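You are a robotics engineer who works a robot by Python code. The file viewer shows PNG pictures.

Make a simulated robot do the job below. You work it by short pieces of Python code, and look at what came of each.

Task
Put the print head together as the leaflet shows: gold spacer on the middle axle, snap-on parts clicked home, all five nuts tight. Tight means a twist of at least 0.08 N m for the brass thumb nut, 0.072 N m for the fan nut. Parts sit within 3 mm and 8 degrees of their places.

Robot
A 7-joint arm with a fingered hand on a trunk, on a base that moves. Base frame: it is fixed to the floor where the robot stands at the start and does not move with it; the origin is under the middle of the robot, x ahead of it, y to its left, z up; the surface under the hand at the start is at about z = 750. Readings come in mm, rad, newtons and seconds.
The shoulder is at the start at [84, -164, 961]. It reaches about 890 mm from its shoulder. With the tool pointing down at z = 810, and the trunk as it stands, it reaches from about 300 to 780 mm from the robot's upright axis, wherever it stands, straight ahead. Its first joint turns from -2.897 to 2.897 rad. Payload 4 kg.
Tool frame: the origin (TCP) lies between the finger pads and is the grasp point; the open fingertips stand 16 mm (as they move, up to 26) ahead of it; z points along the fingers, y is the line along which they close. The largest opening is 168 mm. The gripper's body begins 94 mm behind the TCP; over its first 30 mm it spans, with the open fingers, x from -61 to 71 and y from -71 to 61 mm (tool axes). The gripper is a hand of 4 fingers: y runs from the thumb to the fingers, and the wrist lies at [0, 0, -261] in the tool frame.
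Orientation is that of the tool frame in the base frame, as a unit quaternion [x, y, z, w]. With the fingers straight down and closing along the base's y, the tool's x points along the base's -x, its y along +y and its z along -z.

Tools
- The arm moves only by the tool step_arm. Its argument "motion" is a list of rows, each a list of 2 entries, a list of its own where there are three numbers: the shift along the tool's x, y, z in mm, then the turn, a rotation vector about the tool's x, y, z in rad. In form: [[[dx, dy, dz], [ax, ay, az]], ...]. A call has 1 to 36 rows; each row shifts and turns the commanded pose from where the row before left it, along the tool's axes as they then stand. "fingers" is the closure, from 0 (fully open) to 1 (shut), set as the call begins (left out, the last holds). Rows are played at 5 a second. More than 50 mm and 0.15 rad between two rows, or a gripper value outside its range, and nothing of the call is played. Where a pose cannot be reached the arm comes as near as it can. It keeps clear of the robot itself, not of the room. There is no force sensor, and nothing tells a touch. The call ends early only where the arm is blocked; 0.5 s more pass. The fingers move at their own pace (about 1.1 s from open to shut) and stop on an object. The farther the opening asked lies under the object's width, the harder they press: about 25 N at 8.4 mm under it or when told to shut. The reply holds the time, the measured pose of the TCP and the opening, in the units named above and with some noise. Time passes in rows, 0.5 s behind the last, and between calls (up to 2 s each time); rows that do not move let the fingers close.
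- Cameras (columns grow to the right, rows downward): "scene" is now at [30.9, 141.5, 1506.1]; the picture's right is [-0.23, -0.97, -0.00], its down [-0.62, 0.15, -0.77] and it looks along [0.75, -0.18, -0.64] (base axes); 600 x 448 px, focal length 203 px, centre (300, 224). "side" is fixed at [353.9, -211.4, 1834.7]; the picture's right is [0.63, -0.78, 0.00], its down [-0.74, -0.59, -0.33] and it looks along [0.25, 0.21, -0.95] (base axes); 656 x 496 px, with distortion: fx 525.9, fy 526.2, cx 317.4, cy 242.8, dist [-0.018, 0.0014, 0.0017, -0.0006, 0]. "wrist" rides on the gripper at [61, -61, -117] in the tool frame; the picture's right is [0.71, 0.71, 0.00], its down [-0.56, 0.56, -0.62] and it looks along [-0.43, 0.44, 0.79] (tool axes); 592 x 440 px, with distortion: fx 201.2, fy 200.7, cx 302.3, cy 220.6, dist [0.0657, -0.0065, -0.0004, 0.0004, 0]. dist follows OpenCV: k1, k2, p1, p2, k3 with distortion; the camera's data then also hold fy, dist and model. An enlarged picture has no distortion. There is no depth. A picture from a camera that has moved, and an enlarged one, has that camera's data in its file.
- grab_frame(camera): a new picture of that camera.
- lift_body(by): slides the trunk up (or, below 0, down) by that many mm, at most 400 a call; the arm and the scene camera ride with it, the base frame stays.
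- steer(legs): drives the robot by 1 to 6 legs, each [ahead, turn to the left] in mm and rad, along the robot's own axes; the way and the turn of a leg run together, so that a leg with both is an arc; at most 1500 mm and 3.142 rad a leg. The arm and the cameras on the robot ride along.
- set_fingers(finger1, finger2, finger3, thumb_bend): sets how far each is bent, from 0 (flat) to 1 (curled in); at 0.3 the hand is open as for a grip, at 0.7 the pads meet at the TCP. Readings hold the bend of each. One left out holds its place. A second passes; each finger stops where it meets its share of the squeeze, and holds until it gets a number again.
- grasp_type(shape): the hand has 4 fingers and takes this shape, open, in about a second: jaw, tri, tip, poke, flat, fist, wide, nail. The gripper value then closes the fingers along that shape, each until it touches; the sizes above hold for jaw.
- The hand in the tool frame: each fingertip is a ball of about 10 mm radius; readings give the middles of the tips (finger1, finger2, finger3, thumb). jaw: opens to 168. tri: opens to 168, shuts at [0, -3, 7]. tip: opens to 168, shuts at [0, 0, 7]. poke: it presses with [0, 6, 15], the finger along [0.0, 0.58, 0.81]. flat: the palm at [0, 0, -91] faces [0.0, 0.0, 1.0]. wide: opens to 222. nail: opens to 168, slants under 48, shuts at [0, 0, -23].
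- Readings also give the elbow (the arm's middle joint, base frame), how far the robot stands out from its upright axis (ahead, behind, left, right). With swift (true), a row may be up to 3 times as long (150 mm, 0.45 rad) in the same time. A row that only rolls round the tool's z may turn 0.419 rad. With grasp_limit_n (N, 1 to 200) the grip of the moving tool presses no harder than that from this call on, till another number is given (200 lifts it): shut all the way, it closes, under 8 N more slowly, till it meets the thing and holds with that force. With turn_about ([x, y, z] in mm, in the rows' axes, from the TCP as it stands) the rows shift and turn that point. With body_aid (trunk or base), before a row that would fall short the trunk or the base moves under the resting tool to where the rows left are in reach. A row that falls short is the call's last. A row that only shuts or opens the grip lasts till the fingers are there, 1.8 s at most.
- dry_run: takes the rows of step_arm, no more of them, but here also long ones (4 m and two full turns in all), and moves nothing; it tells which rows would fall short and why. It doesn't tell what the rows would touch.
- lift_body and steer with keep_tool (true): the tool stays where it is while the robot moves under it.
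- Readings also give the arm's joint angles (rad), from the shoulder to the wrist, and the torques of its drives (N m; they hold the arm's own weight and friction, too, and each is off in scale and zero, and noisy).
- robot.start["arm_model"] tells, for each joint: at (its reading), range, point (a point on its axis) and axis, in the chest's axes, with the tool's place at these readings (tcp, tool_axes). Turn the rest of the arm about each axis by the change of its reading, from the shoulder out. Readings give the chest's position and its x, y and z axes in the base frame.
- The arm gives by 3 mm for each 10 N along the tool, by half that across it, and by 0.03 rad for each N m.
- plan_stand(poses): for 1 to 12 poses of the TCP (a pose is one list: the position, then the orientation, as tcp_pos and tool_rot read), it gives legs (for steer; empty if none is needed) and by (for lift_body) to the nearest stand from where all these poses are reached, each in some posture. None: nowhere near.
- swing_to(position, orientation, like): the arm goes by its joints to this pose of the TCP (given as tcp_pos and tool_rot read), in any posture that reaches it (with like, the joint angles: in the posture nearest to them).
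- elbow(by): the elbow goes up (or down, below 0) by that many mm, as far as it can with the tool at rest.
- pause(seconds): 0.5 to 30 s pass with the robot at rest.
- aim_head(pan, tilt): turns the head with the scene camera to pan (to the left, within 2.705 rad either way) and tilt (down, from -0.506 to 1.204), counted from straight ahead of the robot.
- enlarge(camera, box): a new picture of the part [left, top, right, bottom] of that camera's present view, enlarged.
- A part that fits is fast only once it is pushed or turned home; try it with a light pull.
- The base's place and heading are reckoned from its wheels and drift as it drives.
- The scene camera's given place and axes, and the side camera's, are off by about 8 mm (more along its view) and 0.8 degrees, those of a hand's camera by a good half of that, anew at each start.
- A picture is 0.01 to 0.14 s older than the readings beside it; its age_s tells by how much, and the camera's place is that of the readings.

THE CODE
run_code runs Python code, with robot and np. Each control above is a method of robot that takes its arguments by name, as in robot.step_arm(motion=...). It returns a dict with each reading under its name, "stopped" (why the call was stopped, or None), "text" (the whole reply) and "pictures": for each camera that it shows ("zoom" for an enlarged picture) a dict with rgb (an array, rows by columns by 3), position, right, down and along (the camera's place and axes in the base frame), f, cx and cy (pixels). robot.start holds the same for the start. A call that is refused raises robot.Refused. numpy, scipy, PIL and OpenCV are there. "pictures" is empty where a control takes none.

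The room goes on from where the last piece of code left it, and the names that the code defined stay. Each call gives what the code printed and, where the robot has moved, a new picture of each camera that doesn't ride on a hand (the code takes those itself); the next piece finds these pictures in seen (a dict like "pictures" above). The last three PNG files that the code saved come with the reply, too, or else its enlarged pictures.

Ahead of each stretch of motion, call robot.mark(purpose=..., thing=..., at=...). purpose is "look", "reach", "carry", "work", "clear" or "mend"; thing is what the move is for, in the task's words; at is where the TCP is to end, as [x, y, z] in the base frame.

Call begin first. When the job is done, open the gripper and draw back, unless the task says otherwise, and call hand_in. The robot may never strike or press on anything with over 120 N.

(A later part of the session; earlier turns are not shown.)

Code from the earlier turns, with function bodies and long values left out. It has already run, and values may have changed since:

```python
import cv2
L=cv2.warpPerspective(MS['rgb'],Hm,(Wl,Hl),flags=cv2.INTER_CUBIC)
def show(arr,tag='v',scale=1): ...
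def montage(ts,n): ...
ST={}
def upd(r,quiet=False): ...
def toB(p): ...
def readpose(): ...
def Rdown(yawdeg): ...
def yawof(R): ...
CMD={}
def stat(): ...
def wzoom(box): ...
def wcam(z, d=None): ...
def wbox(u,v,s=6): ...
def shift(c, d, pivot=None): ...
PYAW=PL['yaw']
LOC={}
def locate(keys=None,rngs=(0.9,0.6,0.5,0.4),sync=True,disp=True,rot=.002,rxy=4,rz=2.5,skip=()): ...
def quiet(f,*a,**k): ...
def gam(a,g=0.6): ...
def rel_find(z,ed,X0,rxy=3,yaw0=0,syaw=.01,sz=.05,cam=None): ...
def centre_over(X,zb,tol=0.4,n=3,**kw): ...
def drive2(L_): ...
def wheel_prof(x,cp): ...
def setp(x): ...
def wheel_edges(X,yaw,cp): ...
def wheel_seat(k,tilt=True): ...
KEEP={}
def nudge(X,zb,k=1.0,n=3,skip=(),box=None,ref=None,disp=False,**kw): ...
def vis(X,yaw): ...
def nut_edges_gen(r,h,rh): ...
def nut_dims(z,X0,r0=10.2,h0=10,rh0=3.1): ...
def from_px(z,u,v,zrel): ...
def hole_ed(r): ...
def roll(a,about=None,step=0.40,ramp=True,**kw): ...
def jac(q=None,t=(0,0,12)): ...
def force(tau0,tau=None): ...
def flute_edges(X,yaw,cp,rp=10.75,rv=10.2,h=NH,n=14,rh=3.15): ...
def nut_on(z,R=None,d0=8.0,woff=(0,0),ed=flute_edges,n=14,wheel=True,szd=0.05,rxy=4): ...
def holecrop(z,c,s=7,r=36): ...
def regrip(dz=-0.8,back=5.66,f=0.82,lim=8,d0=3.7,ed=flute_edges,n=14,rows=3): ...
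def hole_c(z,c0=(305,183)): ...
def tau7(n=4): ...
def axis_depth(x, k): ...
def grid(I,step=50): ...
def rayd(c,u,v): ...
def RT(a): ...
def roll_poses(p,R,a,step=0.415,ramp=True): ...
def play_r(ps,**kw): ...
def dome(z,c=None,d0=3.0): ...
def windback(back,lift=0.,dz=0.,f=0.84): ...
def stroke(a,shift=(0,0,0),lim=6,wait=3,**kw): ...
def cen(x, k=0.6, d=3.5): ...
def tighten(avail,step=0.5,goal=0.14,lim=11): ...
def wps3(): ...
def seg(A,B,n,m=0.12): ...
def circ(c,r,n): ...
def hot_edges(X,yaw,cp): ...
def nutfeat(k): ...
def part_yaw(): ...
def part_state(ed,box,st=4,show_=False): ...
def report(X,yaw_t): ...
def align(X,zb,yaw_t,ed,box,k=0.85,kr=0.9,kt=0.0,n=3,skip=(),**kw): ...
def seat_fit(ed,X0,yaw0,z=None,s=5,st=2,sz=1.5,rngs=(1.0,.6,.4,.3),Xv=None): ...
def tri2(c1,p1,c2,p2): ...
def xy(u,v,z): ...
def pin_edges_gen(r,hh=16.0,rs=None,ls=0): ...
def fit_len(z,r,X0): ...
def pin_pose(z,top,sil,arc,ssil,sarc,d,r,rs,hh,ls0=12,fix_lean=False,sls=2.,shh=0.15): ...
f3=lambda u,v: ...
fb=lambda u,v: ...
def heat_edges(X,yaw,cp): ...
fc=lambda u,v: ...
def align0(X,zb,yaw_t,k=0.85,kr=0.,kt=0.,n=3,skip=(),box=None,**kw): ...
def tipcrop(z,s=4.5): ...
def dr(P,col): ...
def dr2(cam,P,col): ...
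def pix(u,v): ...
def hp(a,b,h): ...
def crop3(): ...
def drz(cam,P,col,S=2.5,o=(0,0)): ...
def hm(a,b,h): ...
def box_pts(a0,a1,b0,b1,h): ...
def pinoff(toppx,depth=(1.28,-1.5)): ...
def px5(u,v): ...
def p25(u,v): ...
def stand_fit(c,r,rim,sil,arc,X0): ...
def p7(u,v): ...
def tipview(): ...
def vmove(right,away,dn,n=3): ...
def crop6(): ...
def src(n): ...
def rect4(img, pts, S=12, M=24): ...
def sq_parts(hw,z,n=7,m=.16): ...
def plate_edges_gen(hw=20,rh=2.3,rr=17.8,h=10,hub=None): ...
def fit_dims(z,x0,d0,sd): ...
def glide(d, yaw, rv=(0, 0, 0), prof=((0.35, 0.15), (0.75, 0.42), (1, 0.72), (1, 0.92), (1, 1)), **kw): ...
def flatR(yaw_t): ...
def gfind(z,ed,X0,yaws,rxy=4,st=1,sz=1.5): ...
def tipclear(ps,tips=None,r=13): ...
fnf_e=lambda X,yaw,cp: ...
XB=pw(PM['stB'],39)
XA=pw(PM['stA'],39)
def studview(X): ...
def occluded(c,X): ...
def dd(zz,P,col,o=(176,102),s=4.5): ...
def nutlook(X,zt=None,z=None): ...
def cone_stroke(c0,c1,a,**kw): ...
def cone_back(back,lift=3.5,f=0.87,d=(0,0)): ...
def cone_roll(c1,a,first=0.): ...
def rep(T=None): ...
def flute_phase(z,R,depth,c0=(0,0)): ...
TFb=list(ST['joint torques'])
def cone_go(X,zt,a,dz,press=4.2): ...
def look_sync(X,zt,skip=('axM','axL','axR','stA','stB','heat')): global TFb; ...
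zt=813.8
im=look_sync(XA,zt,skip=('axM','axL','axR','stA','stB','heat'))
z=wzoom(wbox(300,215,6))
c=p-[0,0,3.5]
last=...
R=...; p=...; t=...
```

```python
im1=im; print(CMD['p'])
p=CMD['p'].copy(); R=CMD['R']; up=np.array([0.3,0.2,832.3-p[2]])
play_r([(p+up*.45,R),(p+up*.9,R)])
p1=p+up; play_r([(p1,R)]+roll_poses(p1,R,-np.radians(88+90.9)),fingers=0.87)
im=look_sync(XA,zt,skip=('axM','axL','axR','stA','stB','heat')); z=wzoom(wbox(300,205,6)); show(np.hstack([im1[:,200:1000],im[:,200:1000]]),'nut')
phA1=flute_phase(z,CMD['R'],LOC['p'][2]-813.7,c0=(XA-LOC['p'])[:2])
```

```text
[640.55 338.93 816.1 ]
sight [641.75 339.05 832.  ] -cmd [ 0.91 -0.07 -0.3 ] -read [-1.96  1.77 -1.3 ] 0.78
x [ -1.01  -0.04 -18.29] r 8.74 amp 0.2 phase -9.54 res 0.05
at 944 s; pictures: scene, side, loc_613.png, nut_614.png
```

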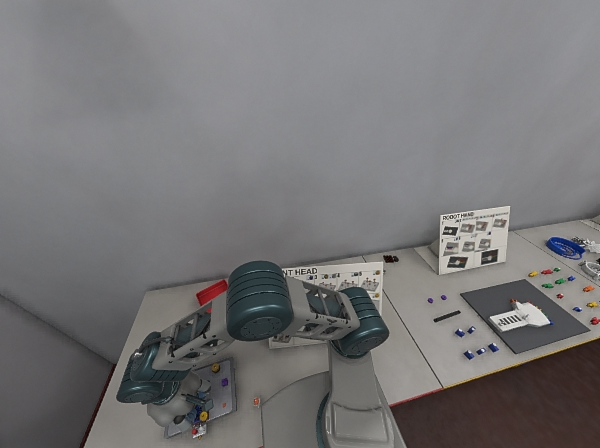

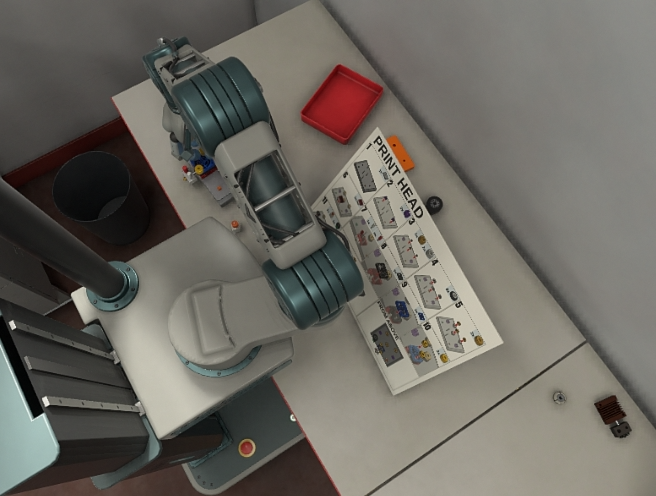

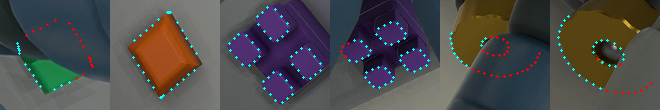

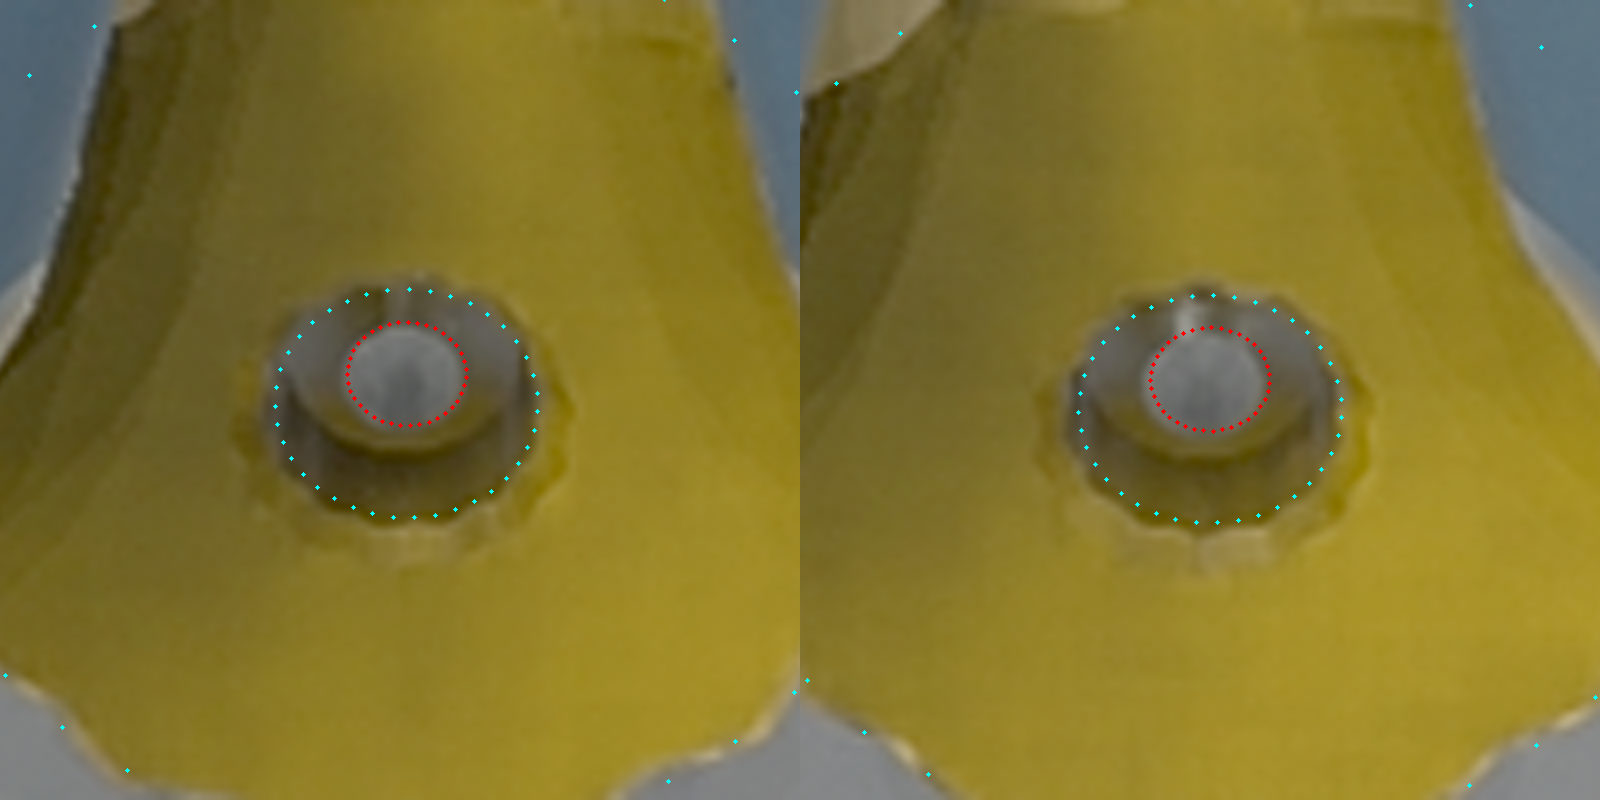

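```python
p,R=CMD['p'].copy(),CMD['R'].copy(); c=XA[:2]
play_r([(np.r_[c,830],R),(np.r_[c,826],R),(np.r_[c,822.8],R),(np.r_[c,821.0],R)]); rep()
z=wzoom(wbox(300,215,6)); show(gam(z['rgb']),'now')
quiet(locate,sync=False,disp=False,skip=('axM','axL','axR','stA','stB','heat')); print(LOC['p'],LOC['p']-CMD['p'],LOC['rms'])
x,im_=rel_find(z,hole_ed(2.25),[0,0,813.7-LOC['p'][2]],rxy=2.5)
```

```text
yaw 88.0 F [-0.09 -0.38  1.69  0.03] J7 0.04 q7 -0.278 read [640.91 337.4  821.5 ] tips [[20.5, -0.2, 7.2], [0.0, 20.1, 6.5], [-20.1, -0.2, 7.2], [-0.3, -20.3, 7.3]]
[639.8  339.35 821.04] [-0.75  0.43  0.04] 0.829505497067633
rel [ 0.81 -0.3  -7.33  0.  ] along tool [-0.82 -0.27  7.33] n 28 rms 0.82
at 945 s; pictures: scene, side, now_615.png, loc_616.png
```

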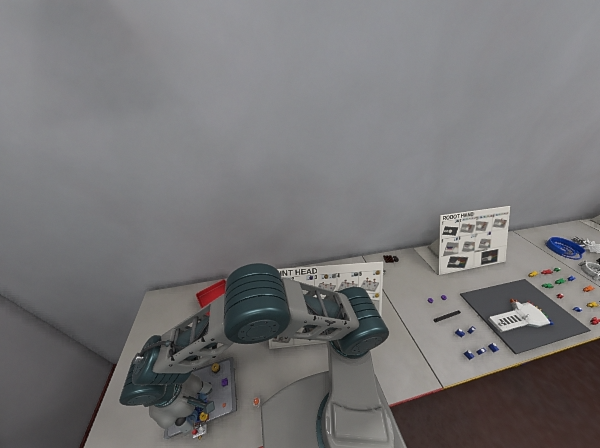

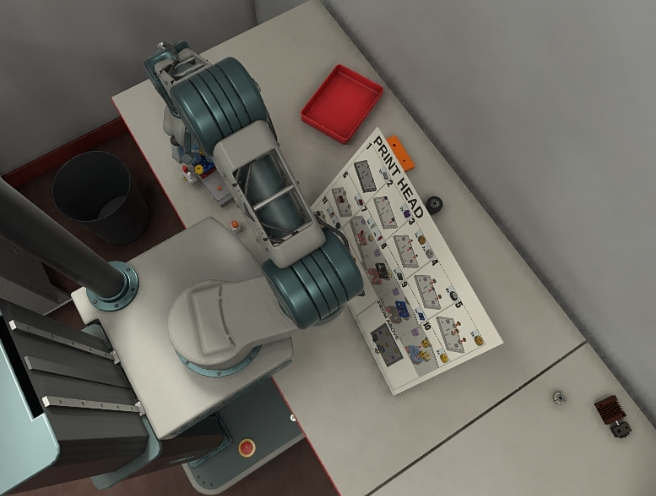

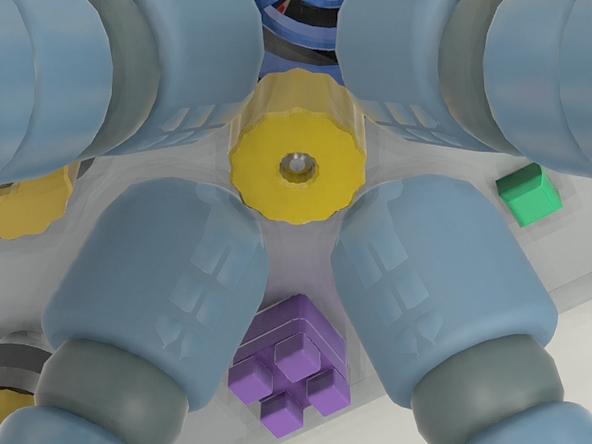

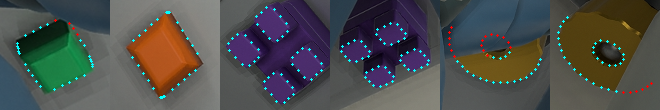

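```python
p,R=CMD['p']+[0.6,-0.3,-0.3],CMD['R'].copy()
play_r([(p,R)]*3+[(p,R@RT(0.05))],fingers=1.0,grasp_limit_n=10); rep(); zs=[wzoom(wbox(300,215,6))]; last=-1
for k in range(6):
    p,R=CMD['p'].copy(),CMD['R'].copy(); play_r([(p,R@RT(0.08))]); t=tau7(3)[0]-0.03; rep(); print('twist',round(t,3)); zs.append(wzoom(wbox(300,215,6)))
    if t>0.145 or min(np.hypot(t_[0],t_[1]) for t_ in ST['fingertips'])<12.0 or (t>0.08 and t<last+0.003): break
    last=t
show(np.hstack([cv2.resize(gam(q['rgb'])[100:320,210:390],None,fx=1.5,fy=1.5,interpolation=cv2.INTER_CUBIC) for q in zs]),'now')
```

```text
yaw 85.1 F [-0.05  0.5   3.79  0.03] J7 0.04 q7 -0.232 read [641.01 336.9  822.7 ] tips [[10.0, -0.9, 5.5], [0.1, 12.5, 7.4], [-12.6, -0.2, 5.3], [-0.3, -10.8, 6.0]]
yaw 80.5 F [ 0.32  1.64 15.57  0.07] J7 0.08 q7 -0.152 read [640.81 338.69 828.9 ] tips [[7.4, -0.1, 4.6], [-0.2, 9.0, 3.9], [-9.8, -0.4, 5.2], [-0.5, -7.4, 5.0]]
twist 0.06
at 948 s; pictures: scene, side, now_617.png
```

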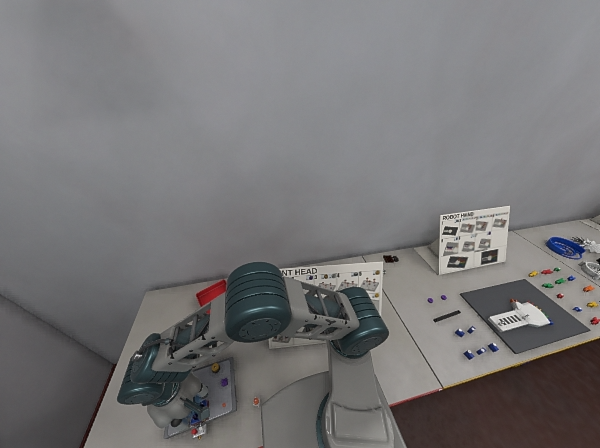

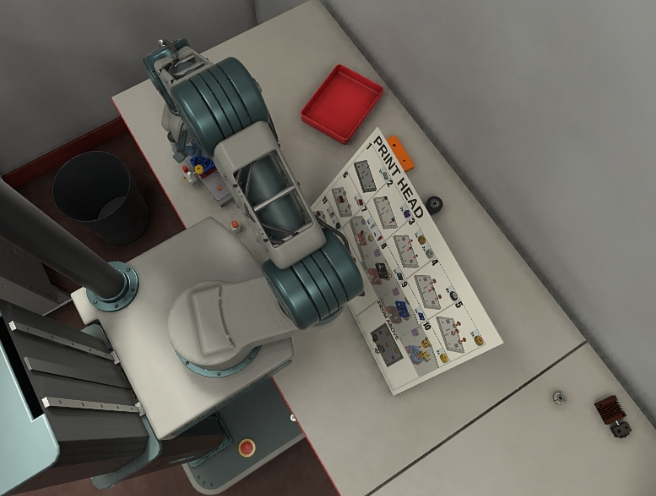

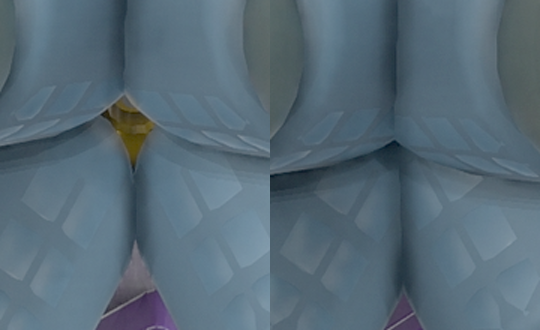

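```python
robot.mark(purpose='mend',thing='second fan nut',at=list(toB(np.r_[XA[:2],819.])))
p,R=CMD['p'].copy(),CMD['R'].copy(); YT=PYAW+139; c=XA[:2]
play_r([(p+[0,0,6],R),(p+[0,0,13],R),(np.r_[c,842],Rdown(89)),(np.r_[c,847],Rdown(97)),(np.r_[c,847],Rdown(111)),(np.r_[c,847],Rdown(YT))])
upd(robot.grasp_type(shape='tip')); R=CMD['R']
play_r([(np.r_[c,847],R)]*3+[(np.r_[c,845],R),(np.r_[c,840],R),(np.r_[c,835],R),(np.r_[c,832.5],R)],fingers=0.875,grasp_limit_n=25); stat(); print(ST['fingertips'])
im=look_sync(XA,813.7,skip=('axM','axL','axR','stA','stB','heat')); z=wzoom(wbox(300,205,6)); w=robot.grab_frame(camera='wrist')['pictures']['wrist']
show(montage([gam(w['rgb']),gam(z['rgb'])],2))
phA2=flute_phase(z,CMD['R'],LOC['p'][2]-813.7,c0=(XA-LOC['p'])[:2])
```

```text
t 954.4 read-cmd [ 1.56 -1.24  1.1 ] [-0.05  0.32  0.18] cmd [640.55 338.93 832.5 ] 124.9 w 22.4 tips [0.9, 19.5, 5.6] [0.4, -20.4, 5.7] 
 q [0.284, -1.876, 0.761, 1.585, -0.005, 0.803, -0.922] tau [-0.37, 0.1, -14.41, -4.82, 0.0, 0.0, 0.02] chest z 1104.0
[[123.6, -0.2, -13.4], [0.9, 19.5, 5.6], [-123.5, 0.1, -11.1], [0.4, -20.4, 5.7]]
sight [639.17 338.87 832.57] -cmd [-1.38 -0.06  0.07] -read [-2.94  1.18 -1.02] 0.81
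x [  1.46   0.27 -18.87] r 8.68 amp 0.23 phase 4.22 res 0.06
at 954 s; pictures: scene, side, loc_618.png, v_619.png
```

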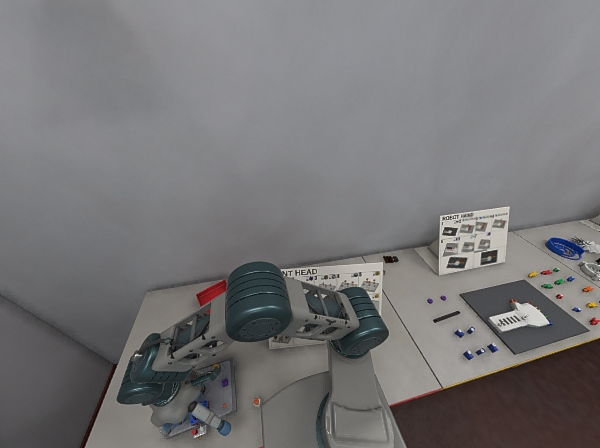

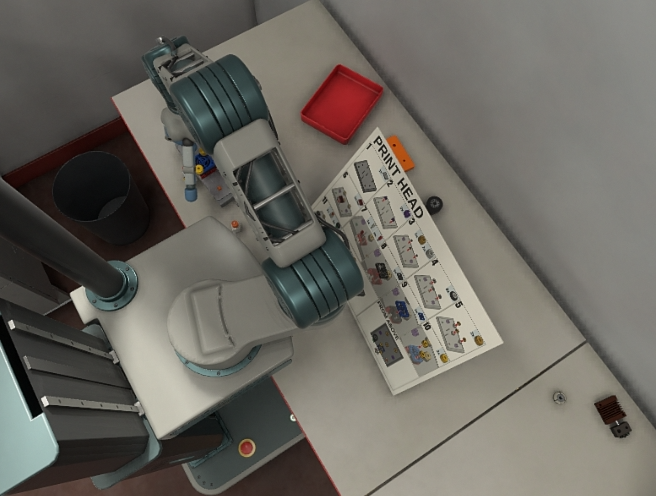

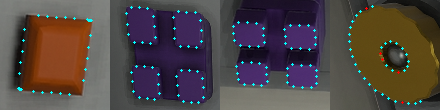

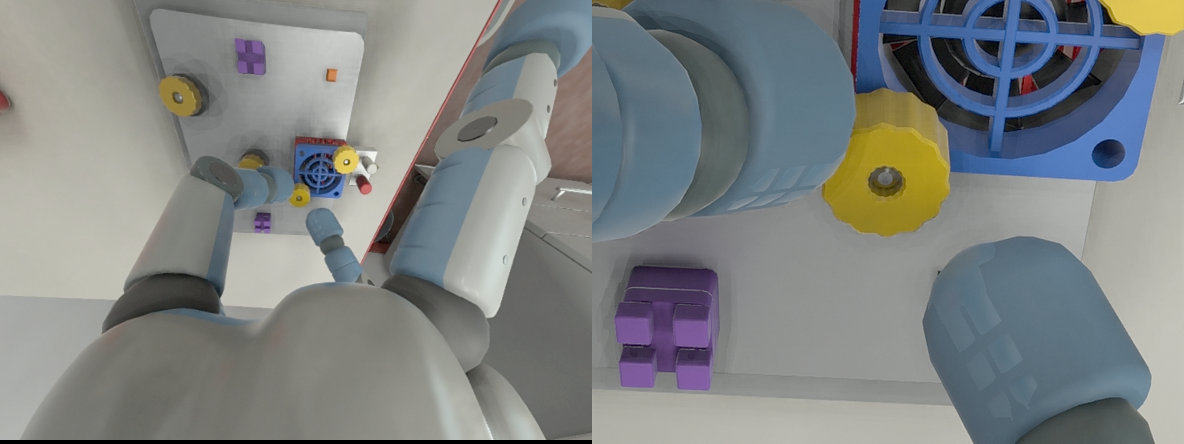

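```python
p,R=CMD['p'].copy(),CMD['R'].copy(); c=XA[:2]+[0.1,0.15]
play_r([(np.r_[c*.7+p[:2]*.3,830],R),(np.r_[c,826],R),(np.r_[c,822],R),(np.r_[c,819.6],R),(np.r_[c,818.5],R)]); rep()
z=wzoom(wbox(300,215,6)); show(gam(z['rgb']),'now')
quiet(locate,sync=False,disp=False,skip=('axM','axL','axR','stA','stB','heat')); print(LOC['p'],LOC['p']-CMD['p'],LOC['rms'])
x,im_=rel_find(z,hole_ed(2.25),[0,0,813.7-LOC['p'][2]],rxy=2.5)
```

```text
yaw 124.9 F [-0.24 -0.12  0.35 -0.03] J7 -0.01 q7 -0.925 read [642.41 337.8  819.8 ] tips [[123.6, -0.2, -13.4], [0.9, 19.5, 5.6], [-123.5, 0.1, -11.1], [0.4, -20.4, 5.7]]
[640.49 338.59 818.62] [-0.16 -0.49  0.12] 0.8610744536299496
rel [ 0.03  0.58 -4.92  0.  ] along tool [-0.36  0.46  4.92] n 28 rms 0.68
at 956 s; pictures: scene, side, now_620.png, loc_621.png
```

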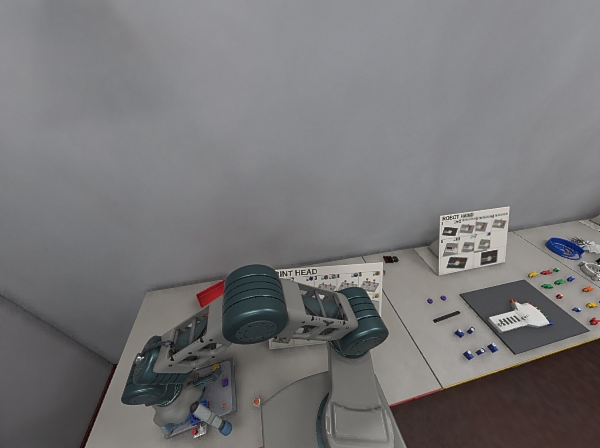

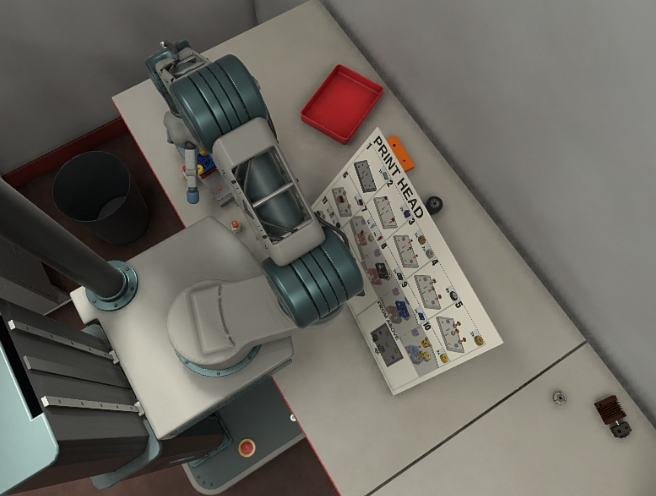

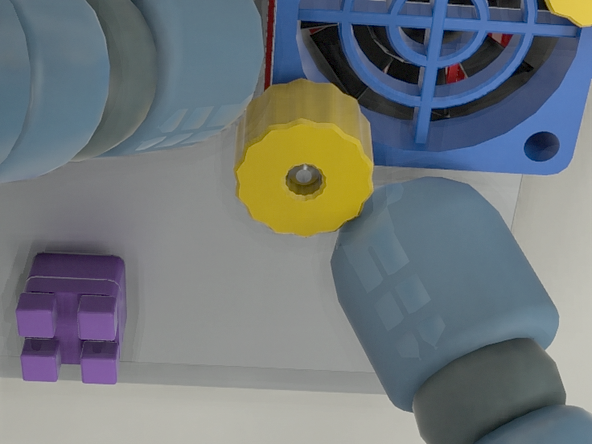

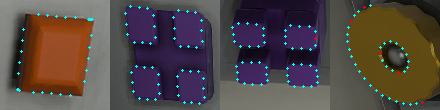

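```python
robot.mark(purpose='work',thing='second fan nut',at=list(toB(np.r_[XA[:2],818.])))
p,R=CMD['p']+[0.0,0.3,-0.7],CMD['R'].copy()
play_r([(p,R)]*3,fingers=1.0,grasp_limit_n=16); rep(); zs=[wzoom(wbox(300,215,6))]; last=-1; flute_phase(zs[-1],CMD['R'],4.4)
for k in range(4):
    if min(np.hypot(t_[0],t_[1]) for t_ in ST['fingertips'])<12.0: break
    p,R=CMD['p'].copy(),CMD['R'].copy(); play_r([(p,R@RT(0.06))]); t=tau7(3)[0]-0.03; rep(); print('twist',round(t,3)); zs.append(wzoom(wbox(300,215,6))); flute_phase(zs[-1],CMD['R'],4.4)
    if t>0.145: break
show(np.hstack([cv2.resize(gam(q['rgb'])[60:290,190:420],None,fx=1.6,fy=1.6,interpolation=cv2.INTER_CUBIC) for q in zs]),'now')
```

```text
yaw 124.9 F [-0.22  0.32 -1.36  0.05] J7 0.07 q7 -0.925 read [643.51 337.1  817.6 ] tips [[104.0, 0.1, 2.6], [0.7, 16.3, 6.0], [-103.0, 0.6, 1.9], [-1.2, -14.6, 4.6]]
x [-0.04  0.59 -4.4 ] r 8.45 amp 0.25 phase 6.3 res 0.39
yaw 121.5 F [-0.44 -0.2  -2.3   0.08] J7 0.1 q7 -0.869 read [643.51 337.1  817.8 ] tips [[97.5, -0.3, 5.2], [0.7, 16.3, 6.0], [-97.0, 0.3, 6.1], [-0.3, -14.3, 5.9]]
twist 0.063
x [-0.08  0.39 -4.4 ] r 8.39 amp 0.3 phase 3.78 res 0.34
yaw 118.0 F [-0.46 -0.38 -2.76  0.06] J7 0.08 q7 -0.81 read [643.51 337.1  817.8 ] tips [[97.5, -0.3, 5.2], [0.7, 16.3, 6.0], [-97.0, 0.3, 6.1], [-0.3, -14.3, 5.9]]
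twist 0.07
x [-0.09  0.33 -4.4 ] r 8.45 amp 0.28 phase -0.35 res 0.36
yaw 114.6 F [-0.47 -0.48 -2.47  0.07] J7 0.09 q7 -0.75 read [643.41 337.1  817.8 ] tips [[97.5, -0.3, 5.2], [0.7, 16.3, 6.0], [-97.0, 0.3, 6.1], [-0.3, -14.3, 5.9]]
twist 0.07
x [-0.05  0.33 -4.4 ] r 8.44 amp 0.3 phase -2.7 res 0.36
yaw 111.2 F [0.93 0.24 2.77 0.05] J7 0.07 q7 -0.684 read [643.61 339.5  818.8 ] tips [[96.7, 0.2, 4.8], [0.0, 12.5, 4.1], [-97.0, 0.3, 6.1], [-0.1, -11.7, 3.8]]
twist 0.053
x [-1.   -0.39 -4.4 ] r 8.74 amp 0.14 phase 8.93 res 0.76
at 964 s; pictures: scene, side, now_622.png
```

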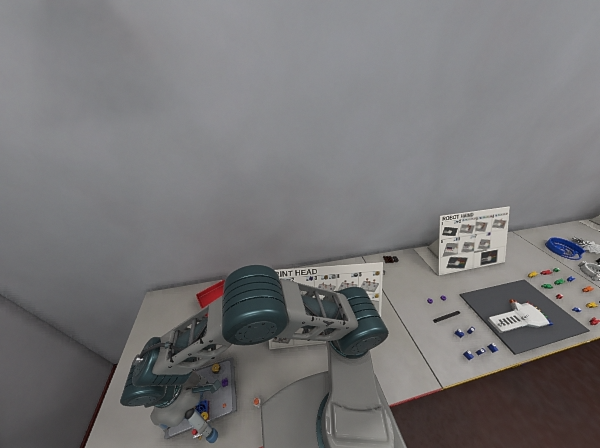

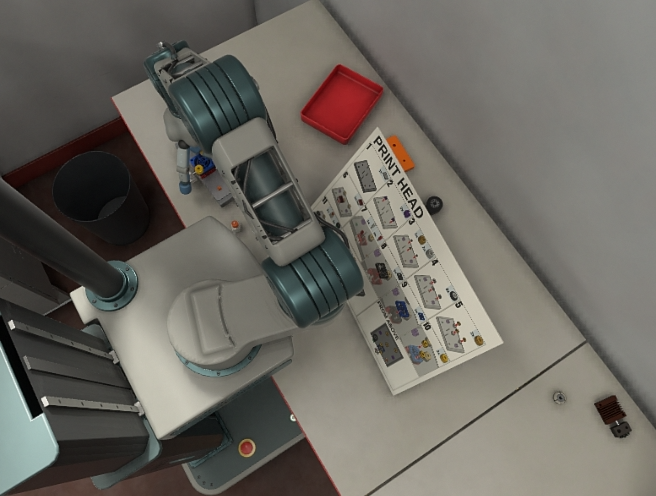

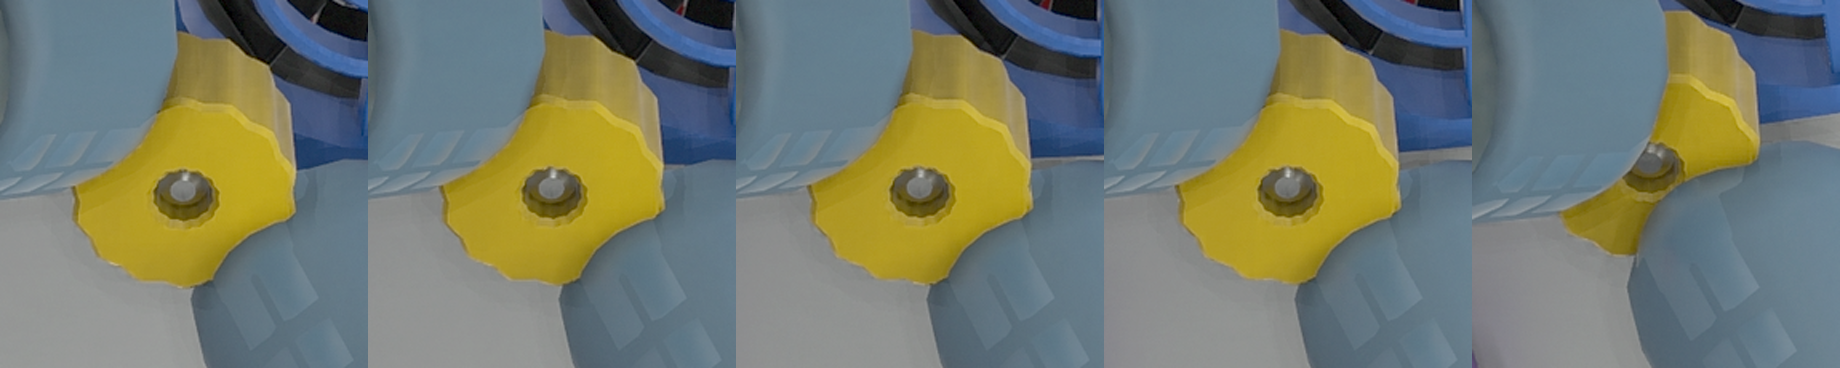

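```python
def pinch_stroke(y0,a,z0,lim=18,n=3):
    p,R=CMD['p'].copy(),CMD['R'].copy(); q=np.r_[p[:2],z0]; ya=yawof(R); R0=Rdown(y0)
    play_r([(p,R),((p+q)/2,Rdown((ya+y0)/2)),(q,R0)],fingers=0.885)
    z0_=wzoom(wbox(300,215,6)); ph0=flute_phase(z0_,CMD['R'],4.9); print(' open F',force(TFb).round(2),'J7',ST['joint torques'][6],readpose()[0])
    play_r([(q,R0)]*2+[(q,R0@RT(a*(i+1)/n)) for i in range(n)],fingers=1.0,grasp_limit_n=lim)
    z1_=wzoom(wbox(300,215,6)); t=tau7(3); rep(); print('twist',round(t[0]-0.03,3),t[1]); return z0_,z1_,t[0]-0.03
z0_,z1_,t=pinch_stroke(PYAW+143,0.26,818.4)
show(np.hstack([cv2.resize(gam(q['rgb'])[60:290,190:420],None,fx=2.5,fy=2.5,interpolation=cv2.INTER_CUBIC) for q in (z0_,z1_)]),'now')
```

```text
x [ 0.27  0.21 -4.9 ] r 8.33 amp 0.16 phase -0.84 res 0.48
 open F [0.11 1.12 0.28 0.04] J7 0.06 [642.61 337.9  818.3 ]
yaw 114.0 F [-0.59 -1.95 15.66  0.04] J7 0.06 q7 -0.742 read [644.11 337.9  825.  ] tips [[102.4, 0.3, 3.1], [-0.7, 9.8, 1.9], [-102.2, -0.3, 2.3], [0.1, -8.3, 3.3]]
twist 0.007 [0.02, 0.03, 0.06]
at 968 s; pictures: scene, side, now_623.png
```

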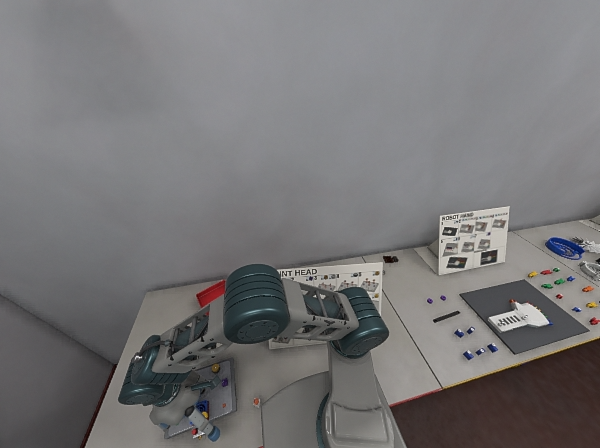

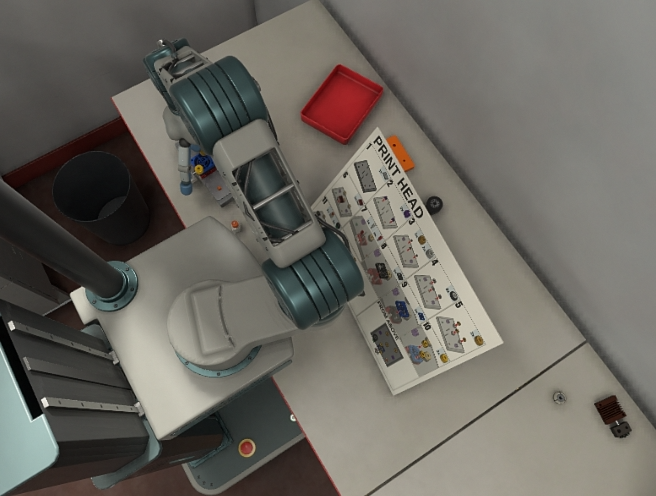

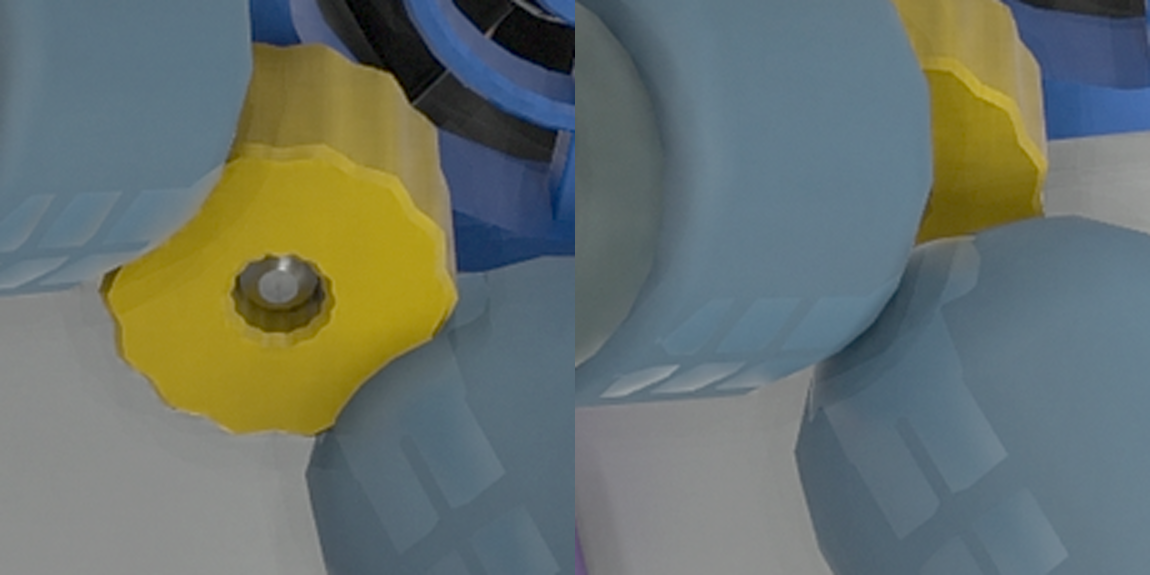

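```python
zs=[wzoom(wbox(300,215,6))]
for k in range(4):
    p,R=CMD['p'].copy(),CMD['R'].copy(); play_r([(p,R@RT(0.08)),(p,R@RT(0.16))]); t=tau7(3); rep(); print('twist',round(t[0]-0.03,3),t[1]); zs.append(wzoom(wbox(300,215,6)))
    if t[0]-0.03>0.14: break
show(np.hstack([cv2.resize(gam(q['rgb'])[40:200,280:410],None,fx=3,fy=3,interpolation=cv2.INTER_CUBIC) for q in zs]),'now')
```

```text
yaw 104.9 F [ 0.34 -2.26 15.44  0.17] J7 0.19 q7 -0.583 read [644.11 337.6  825.1 ] tips [[97.3, -0.2, 5.1], [-0.7, 9.8, 1.9], [-97.0, -0.3, 4.6], [0.1, -8.3, 3.3]]
twist 0.163 [0.22, 0.17, 0.19]
at 969 s; pictures: scene, side, now_624.png
```

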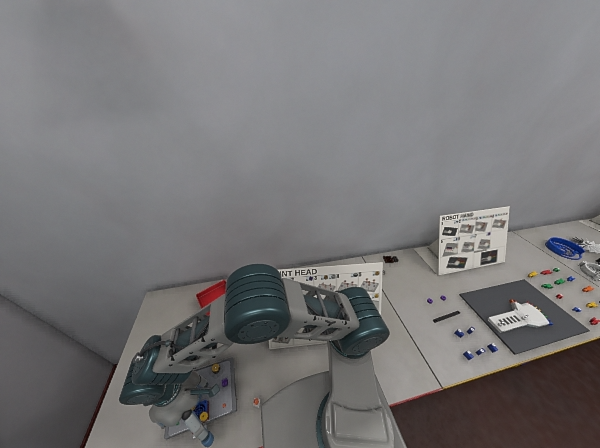

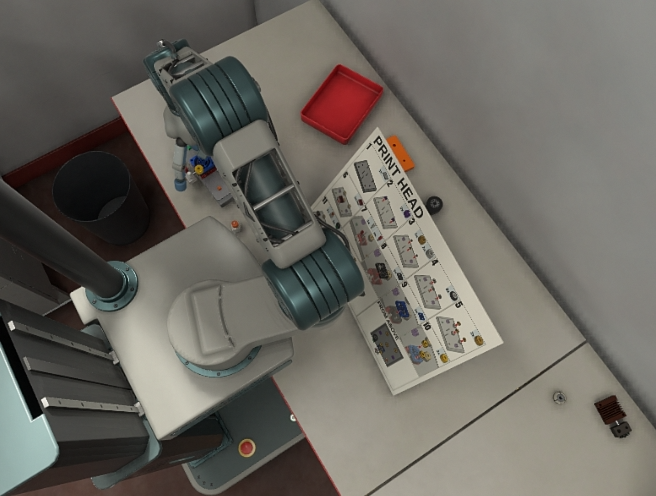

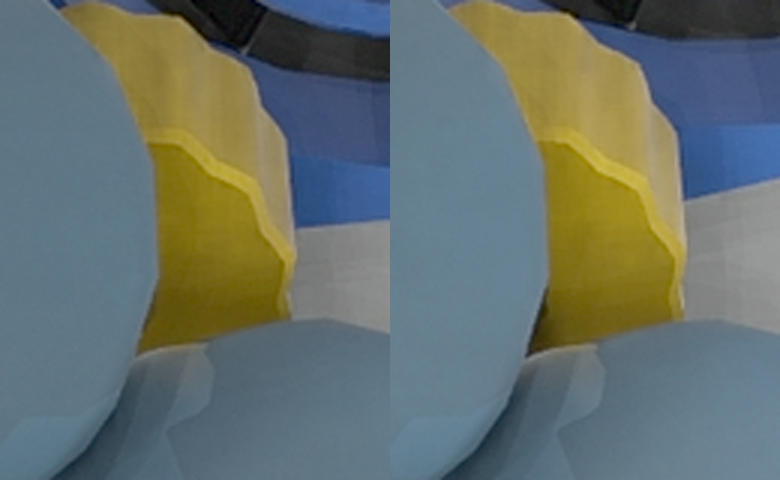

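```python
robot.mark(purpose='reach',thing='first fan nut',at=list(toB(np.r_[XB[:2],821.])))
p,R=CMD['p'].copy(),CMD['R'].copy()
play_r([(p+[0,0,6],R),(p+[0,0,14],R)])
YB=PYAW+53; p=CMD['p'].copy(); ya=yawof(R); tq=np.r_[XB[:2]+[0,-0.5],833.5]
ps=[(p+[0,0,4],R)]+[(p+(tq-p)*s+[0,0,h],Rdown(ya+(YB-ya)*s2)) for s,h,s2 in ((.08,8,.08),(.2,10,.2),(.35,10,.32),(.5,10,.44),(.65,10,.56),(.8,9,.68),(.92,7,.8),(1,4,.92),(1,1,1),(1,0,1))]
play_r(ps,fingers=0.875,grasp_limit_n=25); stat()
LOC['bias']=np.array([-2.5,0.6,1.0])
im=look_sync(XB,813.7,skip=('axM','axL','axR','stA','stB','heat')); z=wzoom(wbox(300,205,6)); w=robot.grab_frame(camera='wrist')['pictures']['wrist']
show(montage([gam(w['rgb']),gam(z['rgb']),im[100:700,300:900]],3))
phB2=flute_phase(z,CMD['R'],LOC['p'][2]-813.7,c0=(XB-LOC['p'])[:2])
```

```text
t 972.9 read-cmd [ 4.02 -1.43  1.57] [-0.26  0.14  0.33] cmd [601.72 315.17 833.5 ] 38.9 w 20.8 tips [-0.3, 20.4, 7.0] [0.3, -19.7, 7.5] 
 q [0.38, -2.026, 0.684, 1.695, -0.002, 0.768, 0.63] tau [-0.62, -0.39, -13.62, -4.42, 0.07, -0.03, 0.0] chest z 1098.5
sight [603.46 313.13 834.5 ] -cmd [ 1.74 -2.05  1.  ] -read [-2.28 -0.61 -0.56] 1.09
x [ -1.66   2.21 -20.8 ] r 8.79 amp 0.22 phase -10.96 res 0.06
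at 973 s; pictures: scene, side, loc_625.png, v_626.png
```

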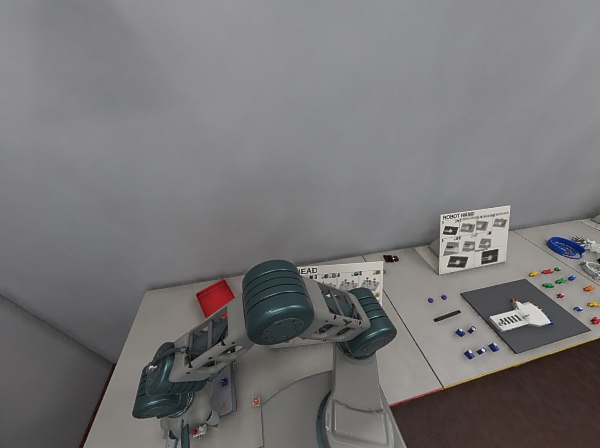

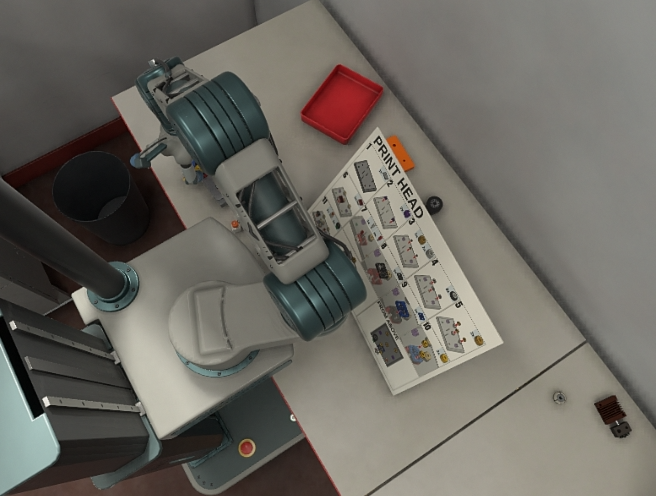

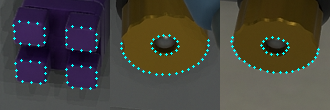

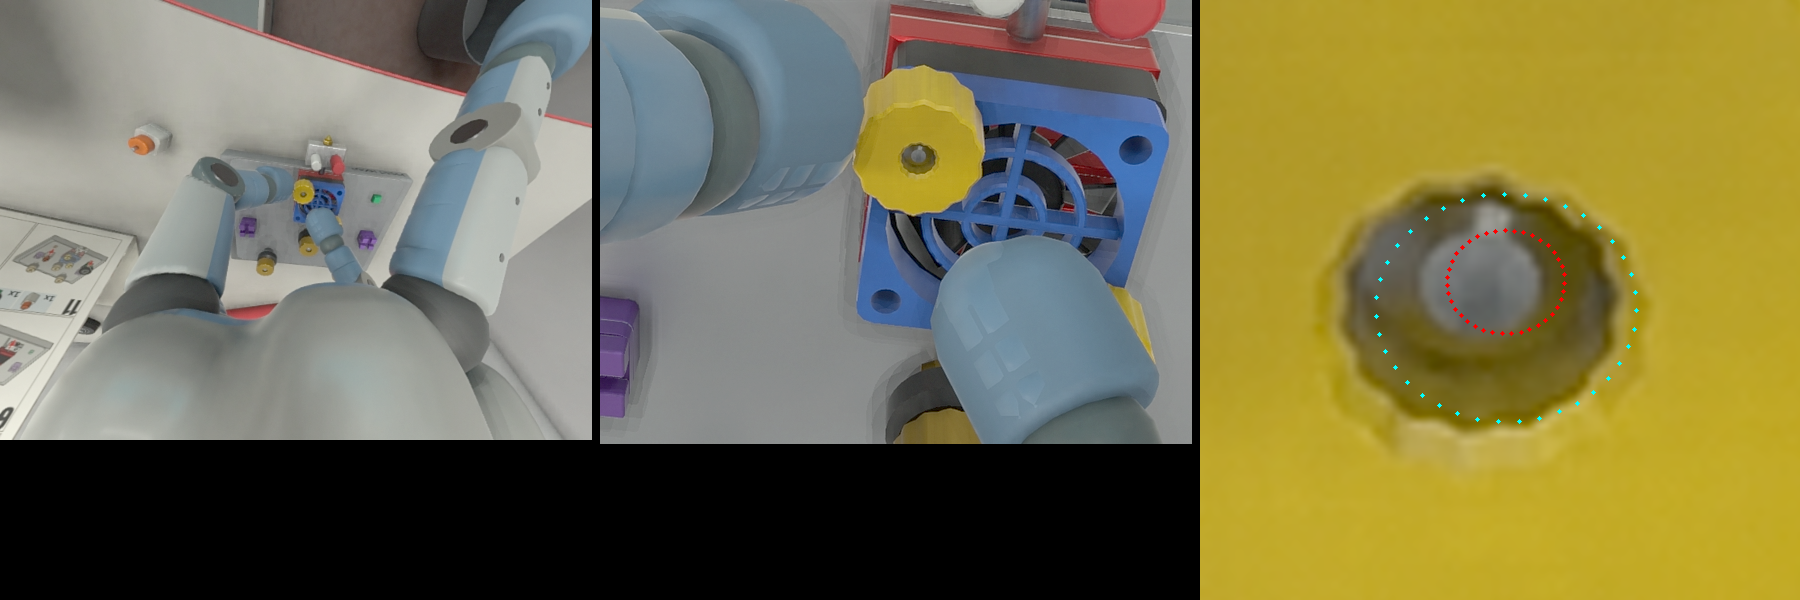

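```python
KEEP['probe3']=shift(wcam(wzoom([100,100,199,174])),LOC['x'])
p,R=CMD['p'].copy(),CMD['R'].copy(); c=p[:2]+[-1.66,2.25]
play_r([(np.r_[c*.7+p[:2]*.3,832.5],R),(np.r_[c,829],R),(np.r_[c,824.5],R),(np.r_[c,821.8],R)]); rep()
z=wzoom(wbox(300,215,6)); x,im_=rel_find(z,hole_ed(2.25),[0,0,-8.0],rxy=2.5)
if np.hypot(*x[:2])<1.8 and force(TFb)[2]<3:
    robot.mark(purpose='work',thing='first fan nut',at=list(toB(np.r_[XB[:2],824.])))
    c=c+x[:2]*0.6
    play_r([(np.r_[c,821.6],R),(np.r_[c,821.2],R),(np.r_[c,820],R),(np.r_[c,818.6],R),(np.r_[c,818.6],R@RT(0.05))],fingers=1.0,grasp_limit_n=18); rep()
    zs=[z,wzoom(wbox(300,215,6))]
    for k in range(3):
        p,R=CMD['p'].copy(),CMD['R'].copy(); play_r([(p,R@RT(0.08))]); t=tau7(3); rep(); print('twist',round(t[0]-0.03,3),t[1]); zs.append(wzoom(wbox(300,215,6)))
        if t[0]-0.03>0.15: break
    show(np.hstack([cv2.resize(gam(q['rgb'])[40:290,220:410],None,fx=2,fy=2,interpolation=cv2.INTER_CUBIC) for q in zs]),'now')
```

```text
yaw 38.9 F [ 0.08  0.03 -0.35  0.02] J7 0.02 q7 0.635 read [603.84 315.25 822.77] tips [[124.2, -0.3, -11.6], [-0.3, 20.4, 7.0], [-123.9, 0.0, -13.0], [0.3, -19.7, 7.5]]
rel [-0.52 -0.63 -8.    0.  ] along tool [-0.16 -0.8   8.  ] n 28 rms 0.71
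yaw 36.1 F [-1.2  -0.29 13.24  0.1 ] J7 0.1 q7 0.684 read [603.24 315.14 824.67] tips [[101.7, 0.3, 2.9], [-0.9, 8.9, 3.0], [-98.3, -0.4, 5.4], [0.6, -8.1, 3.6]]
yaw 31.5 F [-0.12  0.72 11.68  0.09] J7 0.09 q7 0.752 read [603.44 314.94 824.77] tips [[97.3, -0.1, 5.5], [-0.9, 8.9, 3.0], [-96.5, 0.6, 4.5], [0.6, -8.1, 3.6]]
twist 0.073 [0.14, 0.08, 0.09]
yaw 26.9 F [ 0.49 -1.21 14.3   0.22] J7 0.22 q7 0.826 read [603.34 315.24 824.77] tips [[97.3, -0.1, 5.5], [-0.9, 8.9, 3.0], [-96.5, 0.6, 4.5], [0.6, -8.1, 3.6]]
twist 0.2 [0.26, 0.21, 0.22]
at 979 s; pictures: scene, side, now_627.png
```

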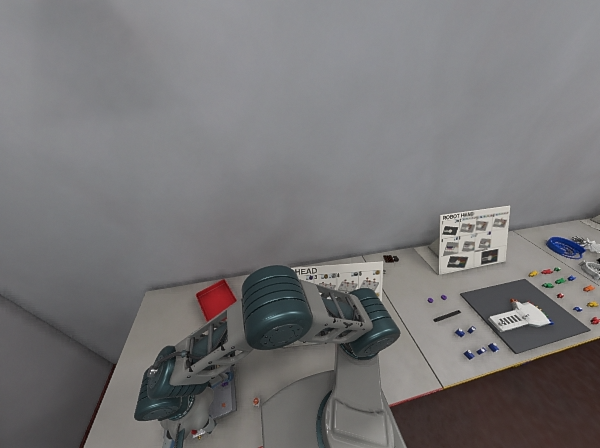

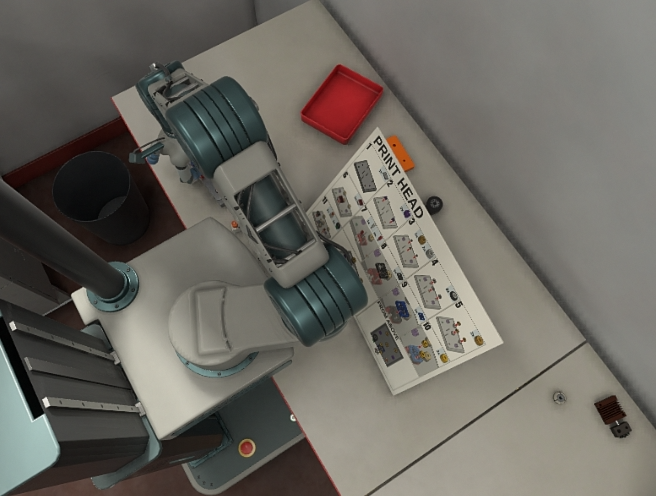

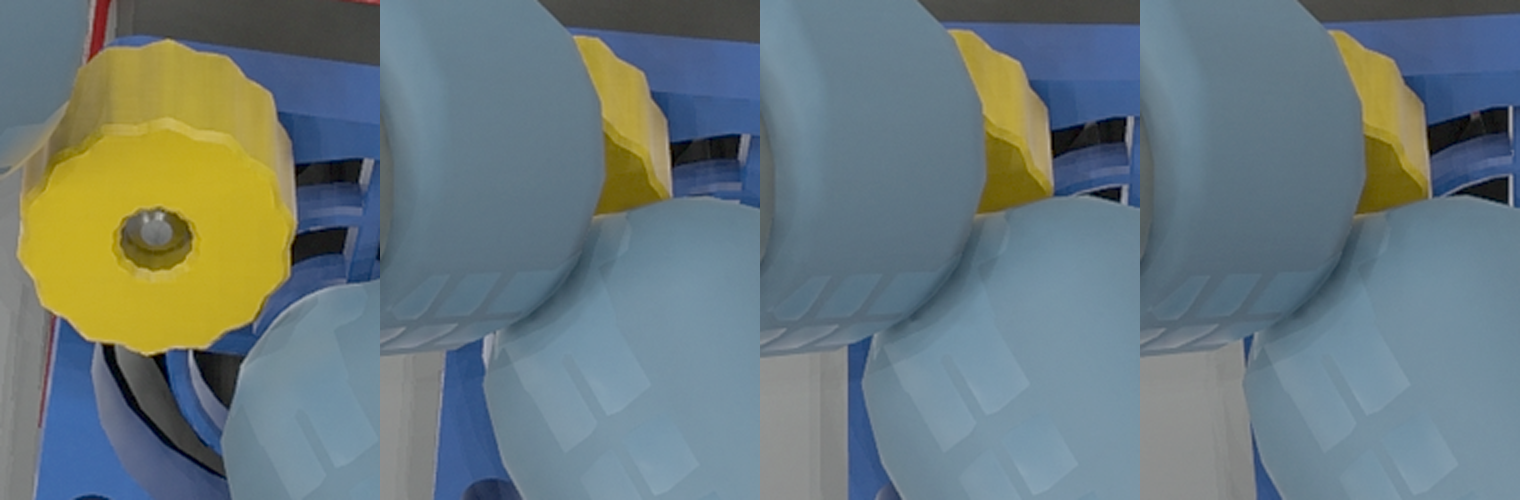

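```python
print(L.shape,[ (k,KEEP[k]['position'].round(0)) for k in KEEP])
show(L[1000:,:],'leaf')
show(montage([gam(KEEP[k]['rgb']) for k in ('blow1','blow2','leaf_above','probe1','probe2','probe3')],3),'keep')
```

```text
(1480, 2100, 3) [('probe1', array([692., 222., 914.])), ('pins1', array([692., 222., 914.])), ('fan1', array([692., 222., 914.])), ('fan2', array([444.,   3., 913.])), ('hot2', array([444.,   3., 913.])), ('leaf_above', array([494., -64., 907.])), ('blow1', array([902.,  75., 933.])), ('blow2', array([ 744., -314.,  936.])), ('probe2', array([681., 268., 959.])), ('probe3', array([520., 322., 957.]))]
at 979 s; pictures: keep_629.png
```

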